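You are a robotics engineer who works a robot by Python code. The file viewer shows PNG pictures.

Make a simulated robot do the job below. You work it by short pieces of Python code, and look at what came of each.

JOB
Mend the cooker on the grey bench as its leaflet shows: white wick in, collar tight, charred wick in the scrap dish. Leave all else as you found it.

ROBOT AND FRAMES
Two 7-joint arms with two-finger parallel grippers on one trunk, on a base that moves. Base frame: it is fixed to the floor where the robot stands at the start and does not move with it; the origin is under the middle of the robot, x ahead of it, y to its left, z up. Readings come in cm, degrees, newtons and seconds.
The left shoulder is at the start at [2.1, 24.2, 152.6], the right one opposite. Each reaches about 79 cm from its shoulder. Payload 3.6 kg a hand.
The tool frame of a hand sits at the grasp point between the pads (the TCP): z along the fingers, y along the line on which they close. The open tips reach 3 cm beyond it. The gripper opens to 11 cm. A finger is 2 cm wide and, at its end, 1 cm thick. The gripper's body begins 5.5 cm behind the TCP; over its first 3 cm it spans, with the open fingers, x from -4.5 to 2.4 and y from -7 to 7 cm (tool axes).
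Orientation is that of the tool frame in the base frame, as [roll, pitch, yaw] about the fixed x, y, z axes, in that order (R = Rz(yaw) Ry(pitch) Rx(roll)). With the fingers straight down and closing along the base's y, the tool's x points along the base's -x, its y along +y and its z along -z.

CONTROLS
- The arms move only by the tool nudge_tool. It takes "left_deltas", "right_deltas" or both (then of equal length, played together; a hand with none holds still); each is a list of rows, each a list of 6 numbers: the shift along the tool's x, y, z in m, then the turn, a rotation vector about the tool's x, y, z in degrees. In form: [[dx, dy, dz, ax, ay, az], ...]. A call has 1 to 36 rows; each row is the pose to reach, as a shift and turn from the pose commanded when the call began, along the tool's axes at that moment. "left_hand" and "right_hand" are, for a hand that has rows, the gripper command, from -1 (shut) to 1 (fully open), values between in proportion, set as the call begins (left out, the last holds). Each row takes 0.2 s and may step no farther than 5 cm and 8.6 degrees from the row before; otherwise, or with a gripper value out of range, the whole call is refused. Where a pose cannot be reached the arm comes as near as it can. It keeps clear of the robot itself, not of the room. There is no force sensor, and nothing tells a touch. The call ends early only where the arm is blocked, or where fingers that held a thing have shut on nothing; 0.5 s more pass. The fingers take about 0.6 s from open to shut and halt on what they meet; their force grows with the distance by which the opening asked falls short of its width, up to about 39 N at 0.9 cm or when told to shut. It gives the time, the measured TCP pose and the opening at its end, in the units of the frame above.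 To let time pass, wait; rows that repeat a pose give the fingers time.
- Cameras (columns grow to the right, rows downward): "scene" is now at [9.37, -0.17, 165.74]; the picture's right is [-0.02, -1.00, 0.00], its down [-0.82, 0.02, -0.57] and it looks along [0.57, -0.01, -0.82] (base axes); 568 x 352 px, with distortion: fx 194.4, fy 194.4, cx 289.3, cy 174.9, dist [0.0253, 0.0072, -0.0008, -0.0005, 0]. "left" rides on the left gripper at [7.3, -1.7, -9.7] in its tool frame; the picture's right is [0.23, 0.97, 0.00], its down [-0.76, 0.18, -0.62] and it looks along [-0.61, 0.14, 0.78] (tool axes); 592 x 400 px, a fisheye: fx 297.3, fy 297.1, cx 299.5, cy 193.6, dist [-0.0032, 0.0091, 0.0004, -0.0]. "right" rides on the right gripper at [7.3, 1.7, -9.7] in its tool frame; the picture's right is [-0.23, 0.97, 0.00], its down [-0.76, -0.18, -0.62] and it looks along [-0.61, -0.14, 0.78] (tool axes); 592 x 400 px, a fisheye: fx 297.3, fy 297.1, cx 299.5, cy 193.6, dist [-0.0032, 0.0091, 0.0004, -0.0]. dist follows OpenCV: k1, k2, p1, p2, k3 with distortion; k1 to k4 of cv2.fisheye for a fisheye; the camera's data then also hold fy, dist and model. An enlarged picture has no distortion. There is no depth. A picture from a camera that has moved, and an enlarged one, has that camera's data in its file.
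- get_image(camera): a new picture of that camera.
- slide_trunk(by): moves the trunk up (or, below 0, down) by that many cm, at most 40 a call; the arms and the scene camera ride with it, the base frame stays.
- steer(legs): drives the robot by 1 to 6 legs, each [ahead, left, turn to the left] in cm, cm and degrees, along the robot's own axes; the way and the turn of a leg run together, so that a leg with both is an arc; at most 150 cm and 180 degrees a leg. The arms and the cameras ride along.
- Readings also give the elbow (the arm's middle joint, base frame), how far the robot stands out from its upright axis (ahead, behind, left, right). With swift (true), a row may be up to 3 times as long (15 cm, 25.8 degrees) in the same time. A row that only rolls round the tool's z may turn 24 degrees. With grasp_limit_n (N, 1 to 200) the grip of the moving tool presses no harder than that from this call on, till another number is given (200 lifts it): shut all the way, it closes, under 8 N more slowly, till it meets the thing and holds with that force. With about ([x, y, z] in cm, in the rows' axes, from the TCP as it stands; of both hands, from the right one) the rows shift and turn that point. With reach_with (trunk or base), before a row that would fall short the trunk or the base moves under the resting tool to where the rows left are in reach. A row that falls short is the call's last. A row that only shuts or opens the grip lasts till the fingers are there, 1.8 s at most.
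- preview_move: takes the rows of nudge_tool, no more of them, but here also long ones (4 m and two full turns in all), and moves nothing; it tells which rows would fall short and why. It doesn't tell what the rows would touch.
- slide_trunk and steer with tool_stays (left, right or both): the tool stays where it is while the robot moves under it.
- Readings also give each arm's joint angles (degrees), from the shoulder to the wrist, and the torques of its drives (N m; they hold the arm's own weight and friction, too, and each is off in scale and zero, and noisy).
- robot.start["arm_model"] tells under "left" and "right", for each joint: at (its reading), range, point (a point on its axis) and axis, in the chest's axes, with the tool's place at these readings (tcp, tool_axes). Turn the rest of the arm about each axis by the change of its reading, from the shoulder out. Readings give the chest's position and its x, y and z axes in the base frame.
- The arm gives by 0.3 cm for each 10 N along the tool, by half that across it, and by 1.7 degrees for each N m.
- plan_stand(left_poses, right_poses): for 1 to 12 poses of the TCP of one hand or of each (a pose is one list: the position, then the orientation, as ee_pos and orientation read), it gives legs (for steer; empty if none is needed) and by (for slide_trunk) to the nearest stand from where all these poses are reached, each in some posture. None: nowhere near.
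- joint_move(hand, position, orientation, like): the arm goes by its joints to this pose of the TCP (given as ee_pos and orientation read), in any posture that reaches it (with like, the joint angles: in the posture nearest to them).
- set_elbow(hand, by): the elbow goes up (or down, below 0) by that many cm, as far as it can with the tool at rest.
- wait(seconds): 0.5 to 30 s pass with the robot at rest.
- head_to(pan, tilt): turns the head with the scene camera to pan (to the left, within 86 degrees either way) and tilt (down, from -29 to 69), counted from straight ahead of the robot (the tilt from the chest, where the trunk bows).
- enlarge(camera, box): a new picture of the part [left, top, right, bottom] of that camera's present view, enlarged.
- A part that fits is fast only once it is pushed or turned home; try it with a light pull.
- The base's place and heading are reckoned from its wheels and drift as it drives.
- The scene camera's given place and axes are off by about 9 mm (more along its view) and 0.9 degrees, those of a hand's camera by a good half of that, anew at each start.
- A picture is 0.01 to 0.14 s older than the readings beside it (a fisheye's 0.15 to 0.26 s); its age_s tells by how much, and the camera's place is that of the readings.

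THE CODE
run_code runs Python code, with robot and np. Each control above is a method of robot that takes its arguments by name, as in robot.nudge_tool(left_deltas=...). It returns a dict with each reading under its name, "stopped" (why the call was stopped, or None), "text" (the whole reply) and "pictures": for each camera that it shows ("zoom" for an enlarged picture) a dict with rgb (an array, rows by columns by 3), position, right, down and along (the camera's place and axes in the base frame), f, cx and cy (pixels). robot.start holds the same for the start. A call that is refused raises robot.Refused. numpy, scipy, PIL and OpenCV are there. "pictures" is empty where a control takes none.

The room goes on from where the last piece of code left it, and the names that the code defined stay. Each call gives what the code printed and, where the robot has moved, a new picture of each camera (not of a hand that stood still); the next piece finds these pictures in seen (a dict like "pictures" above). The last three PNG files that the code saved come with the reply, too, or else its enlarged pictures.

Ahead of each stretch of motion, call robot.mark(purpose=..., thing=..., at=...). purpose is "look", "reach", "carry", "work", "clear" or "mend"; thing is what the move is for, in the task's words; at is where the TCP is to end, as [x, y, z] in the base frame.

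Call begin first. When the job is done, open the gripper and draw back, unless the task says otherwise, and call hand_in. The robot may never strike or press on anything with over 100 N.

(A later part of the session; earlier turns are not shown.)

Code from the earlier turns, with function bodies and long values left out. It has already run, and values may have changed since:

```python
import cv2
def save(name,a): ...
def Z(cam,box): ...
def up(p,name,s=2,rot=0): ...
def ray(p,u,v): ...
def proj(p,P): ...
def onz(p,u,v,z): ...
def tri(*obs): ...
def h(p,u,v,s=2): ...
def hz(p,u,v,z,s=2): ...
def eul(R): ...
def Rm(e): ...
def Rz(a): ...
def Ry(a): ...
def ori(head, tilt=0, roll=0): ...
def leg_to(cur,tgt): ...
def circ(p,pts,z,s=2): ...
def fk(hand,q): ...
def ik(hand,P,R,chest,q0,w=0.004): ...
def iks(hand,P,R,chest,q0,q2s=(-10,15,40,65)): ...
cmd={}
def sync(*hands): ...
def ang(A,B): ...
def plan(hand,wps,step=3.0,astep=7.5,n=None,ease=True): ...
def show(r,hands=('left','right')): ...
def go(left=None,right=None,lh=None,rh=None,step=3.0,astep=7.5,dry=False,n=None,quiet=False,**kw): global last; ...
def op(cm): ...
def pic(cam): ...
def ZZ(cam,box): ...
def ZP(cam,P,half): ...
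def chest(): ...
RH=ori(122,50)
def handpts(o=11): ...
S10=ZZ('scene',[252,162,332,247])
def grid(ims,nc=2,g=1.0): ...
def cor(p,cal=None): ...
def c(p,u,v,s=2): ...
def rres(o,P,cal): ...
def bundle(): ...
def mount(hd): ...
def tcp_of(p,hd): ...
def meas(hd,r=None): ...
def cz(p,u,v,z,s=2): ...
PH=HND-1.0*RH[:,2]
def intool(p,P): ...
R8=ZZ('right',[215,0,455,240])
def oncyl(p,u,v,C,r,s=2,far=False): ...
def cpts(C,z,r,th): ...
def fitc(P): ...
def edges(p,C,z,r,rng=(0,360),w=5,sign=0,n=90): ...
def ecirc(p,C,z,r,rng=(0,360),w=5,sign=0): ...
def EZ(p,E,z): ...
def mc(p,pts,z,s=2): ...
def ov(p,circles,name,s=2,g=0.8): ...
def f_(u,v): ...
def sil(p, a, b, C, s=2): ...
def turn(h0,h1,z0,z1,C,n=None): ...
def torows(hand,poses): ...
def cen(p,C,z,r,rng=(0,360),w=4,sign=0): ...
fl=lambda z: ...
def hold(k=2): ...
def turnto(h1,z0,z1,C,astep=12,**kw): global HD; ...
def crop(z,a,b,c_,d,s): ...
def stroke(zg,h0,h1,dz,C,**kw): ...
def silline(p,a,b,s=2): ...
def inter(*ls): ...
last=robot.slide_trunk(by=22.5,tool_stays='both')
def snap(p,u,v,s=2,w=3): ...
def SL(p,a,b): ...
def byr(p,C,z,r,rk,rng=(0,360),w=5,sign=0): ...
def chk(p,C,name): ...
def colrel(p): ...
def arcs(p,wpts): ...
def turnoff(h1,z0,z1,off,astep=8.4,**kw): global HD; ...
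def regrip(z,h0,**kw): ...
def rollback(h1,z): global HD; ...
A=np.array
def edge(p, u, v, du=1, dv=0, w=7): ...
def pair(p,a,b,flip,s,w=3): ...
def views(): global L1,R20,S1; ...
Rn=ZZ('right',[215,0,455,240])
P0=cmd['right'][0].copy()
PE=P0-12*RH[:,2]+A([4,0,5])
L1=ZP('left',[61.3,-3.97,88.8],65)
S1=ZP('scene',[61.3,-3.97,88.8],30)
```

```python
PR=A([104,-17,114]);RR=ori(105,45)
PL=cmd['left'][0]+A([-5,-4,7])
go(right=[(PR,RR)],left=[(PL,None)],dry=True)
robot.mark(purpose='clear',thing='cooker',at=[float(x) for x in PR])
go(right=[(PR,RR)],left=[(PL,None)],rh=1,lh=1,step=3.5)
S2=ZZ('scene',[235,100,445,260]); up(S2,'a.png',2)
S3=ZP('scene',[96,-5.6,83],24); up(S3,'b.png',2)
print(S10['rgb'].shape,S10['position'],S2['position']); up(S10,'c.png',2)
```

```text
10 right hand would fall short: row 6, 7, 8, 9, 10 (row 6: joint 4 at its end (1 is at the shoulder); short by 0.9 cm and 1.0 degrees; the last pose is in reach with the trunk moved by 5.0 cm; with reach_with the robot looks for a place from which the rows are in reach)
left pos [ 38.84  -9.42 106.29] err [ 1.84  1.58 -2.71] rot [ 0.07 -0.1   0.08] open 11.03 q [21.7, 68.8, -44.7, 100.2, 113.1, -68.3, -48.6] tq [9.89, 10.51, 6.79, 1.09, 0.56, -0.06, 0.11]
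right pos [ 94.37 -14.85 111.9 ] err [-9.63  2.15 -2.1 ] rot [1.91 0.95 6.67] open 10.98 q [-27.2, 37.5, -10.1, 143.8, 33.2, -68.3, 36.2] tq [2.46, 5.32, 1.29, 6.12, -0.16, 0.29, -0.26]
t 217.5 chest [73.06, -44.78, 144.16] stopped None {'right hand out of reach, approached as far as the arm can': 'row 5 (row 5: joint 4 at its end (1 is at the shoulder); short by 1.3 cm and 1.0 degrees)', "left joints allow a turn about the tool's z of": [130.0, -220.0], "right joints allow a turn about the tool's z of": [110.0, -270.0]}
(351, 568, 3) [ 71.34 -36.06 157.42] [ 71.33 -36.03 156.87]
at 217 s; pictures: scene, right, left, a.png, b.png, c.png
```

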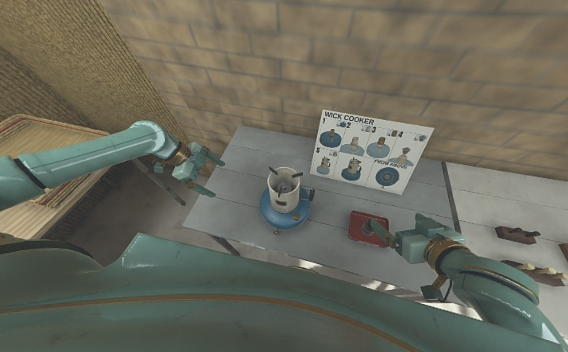

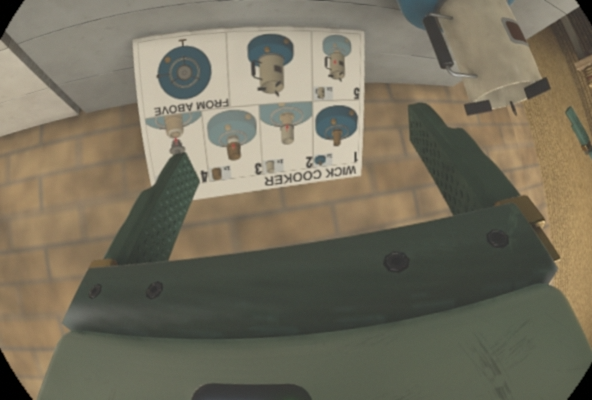

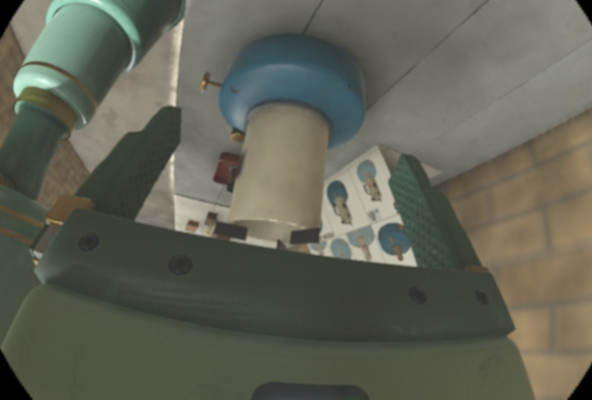

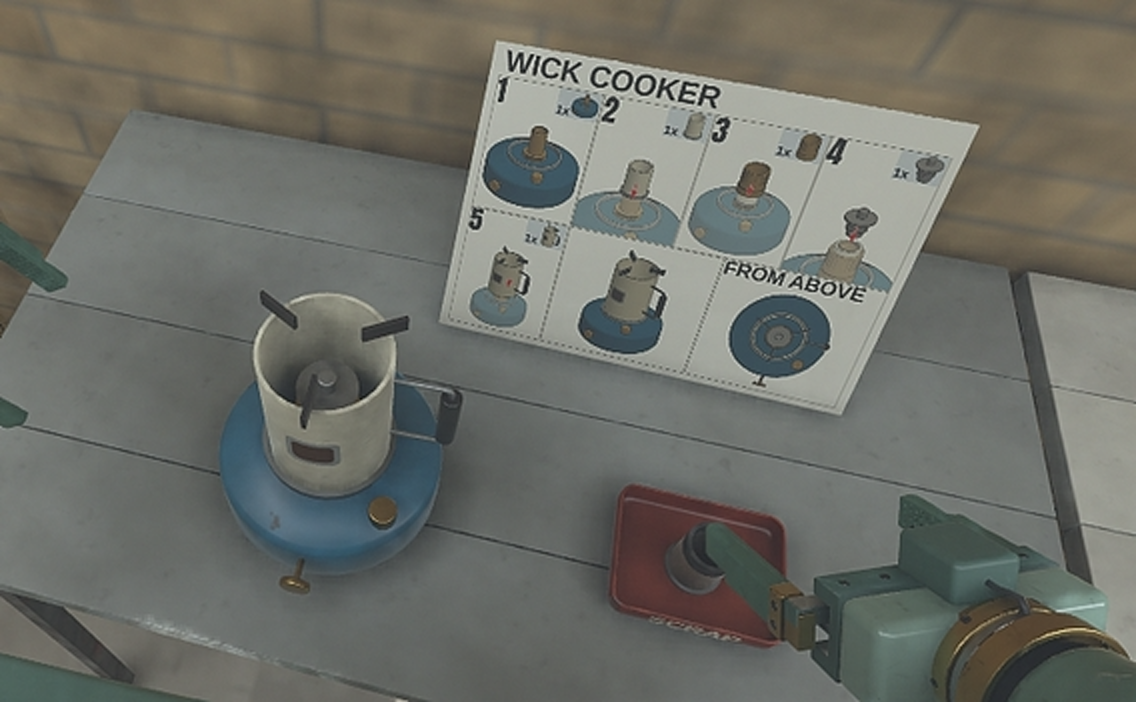

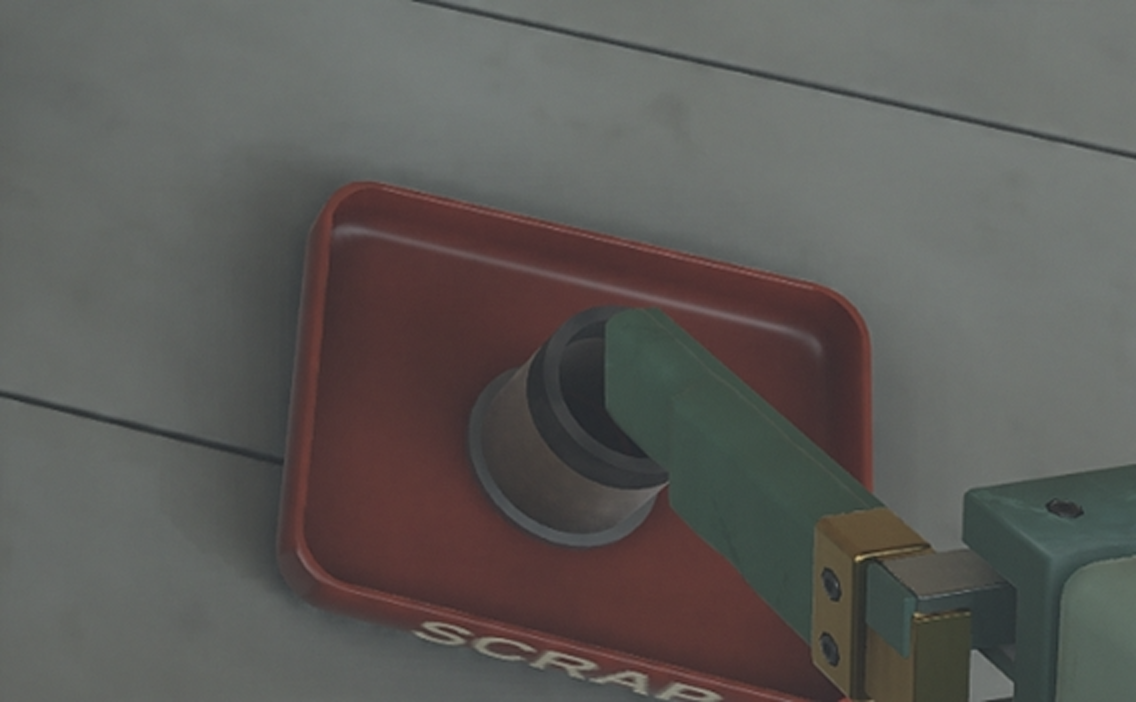

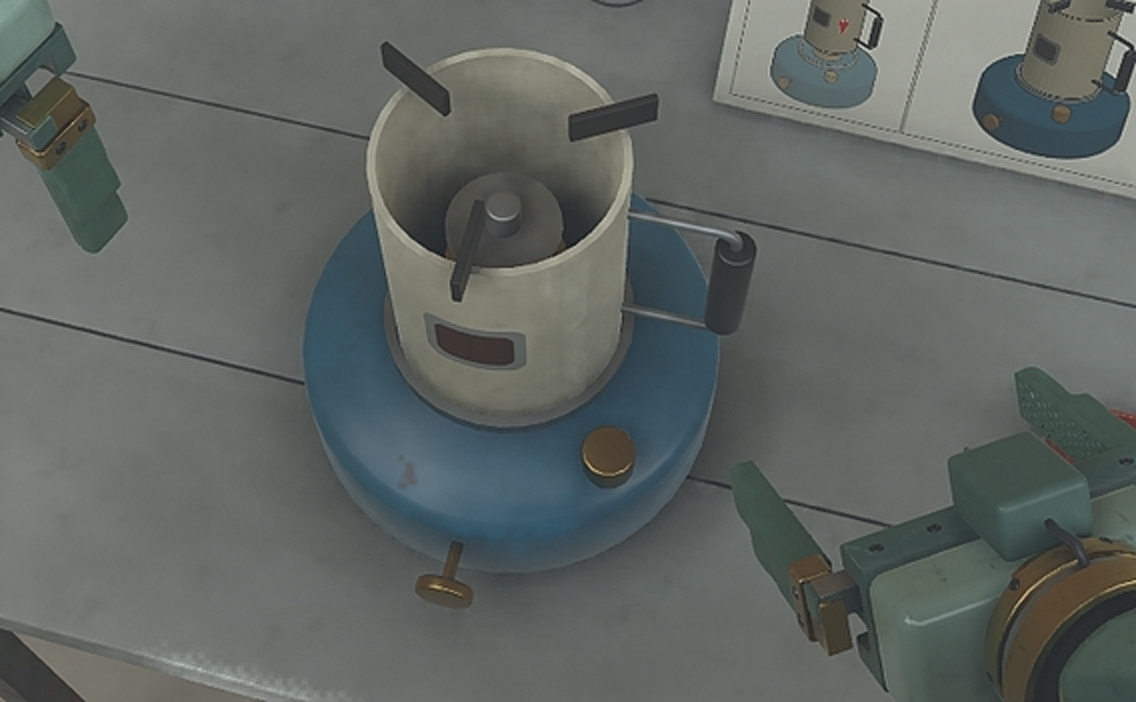

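```python
S4=ZP('scene',[61.3,-3.97,90],40)
def rect(p,z=92):
    xs=np.linspace(46,78,560);ys=np.linspace(12,-24,630);X,Y=np.meshgrid(xs,ys)
    uv=proj(p,np.stack([X.ravel(),Y.ravel(),np.full(X.size,z)],1)).astype(np.float32)
    return cv2.remap(p['rgb'],uv[:,0].reshape(X.shape),uv[:,1].reshape(X.shape),cv2.INTER_CUBIC)
a,b=rect(S10),rect(S4)
save('a.png',np.hstack([a,b,(a.astype(int)+b)//2]))
```

```text
at 217 s; pictures: a.png
```

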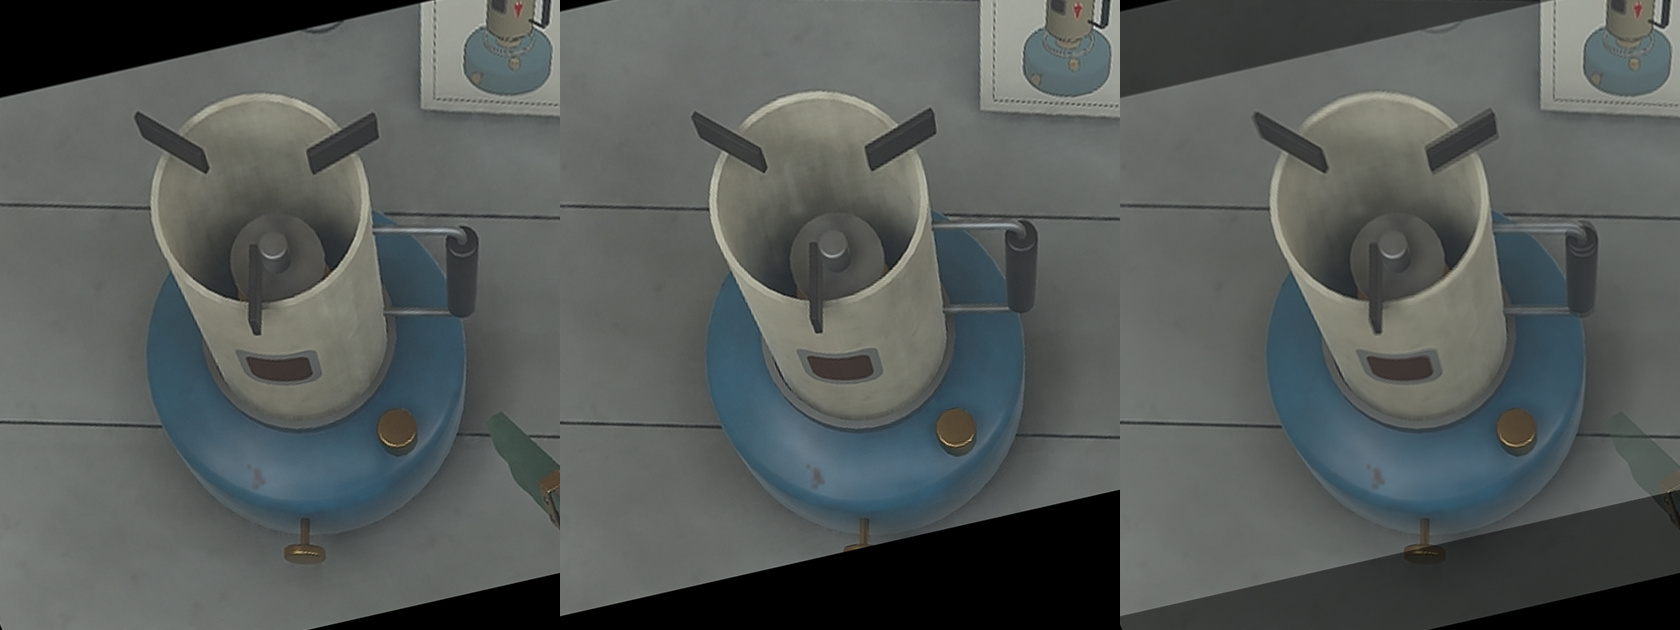

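Request:
hand_in()

```text
Handed in.
```

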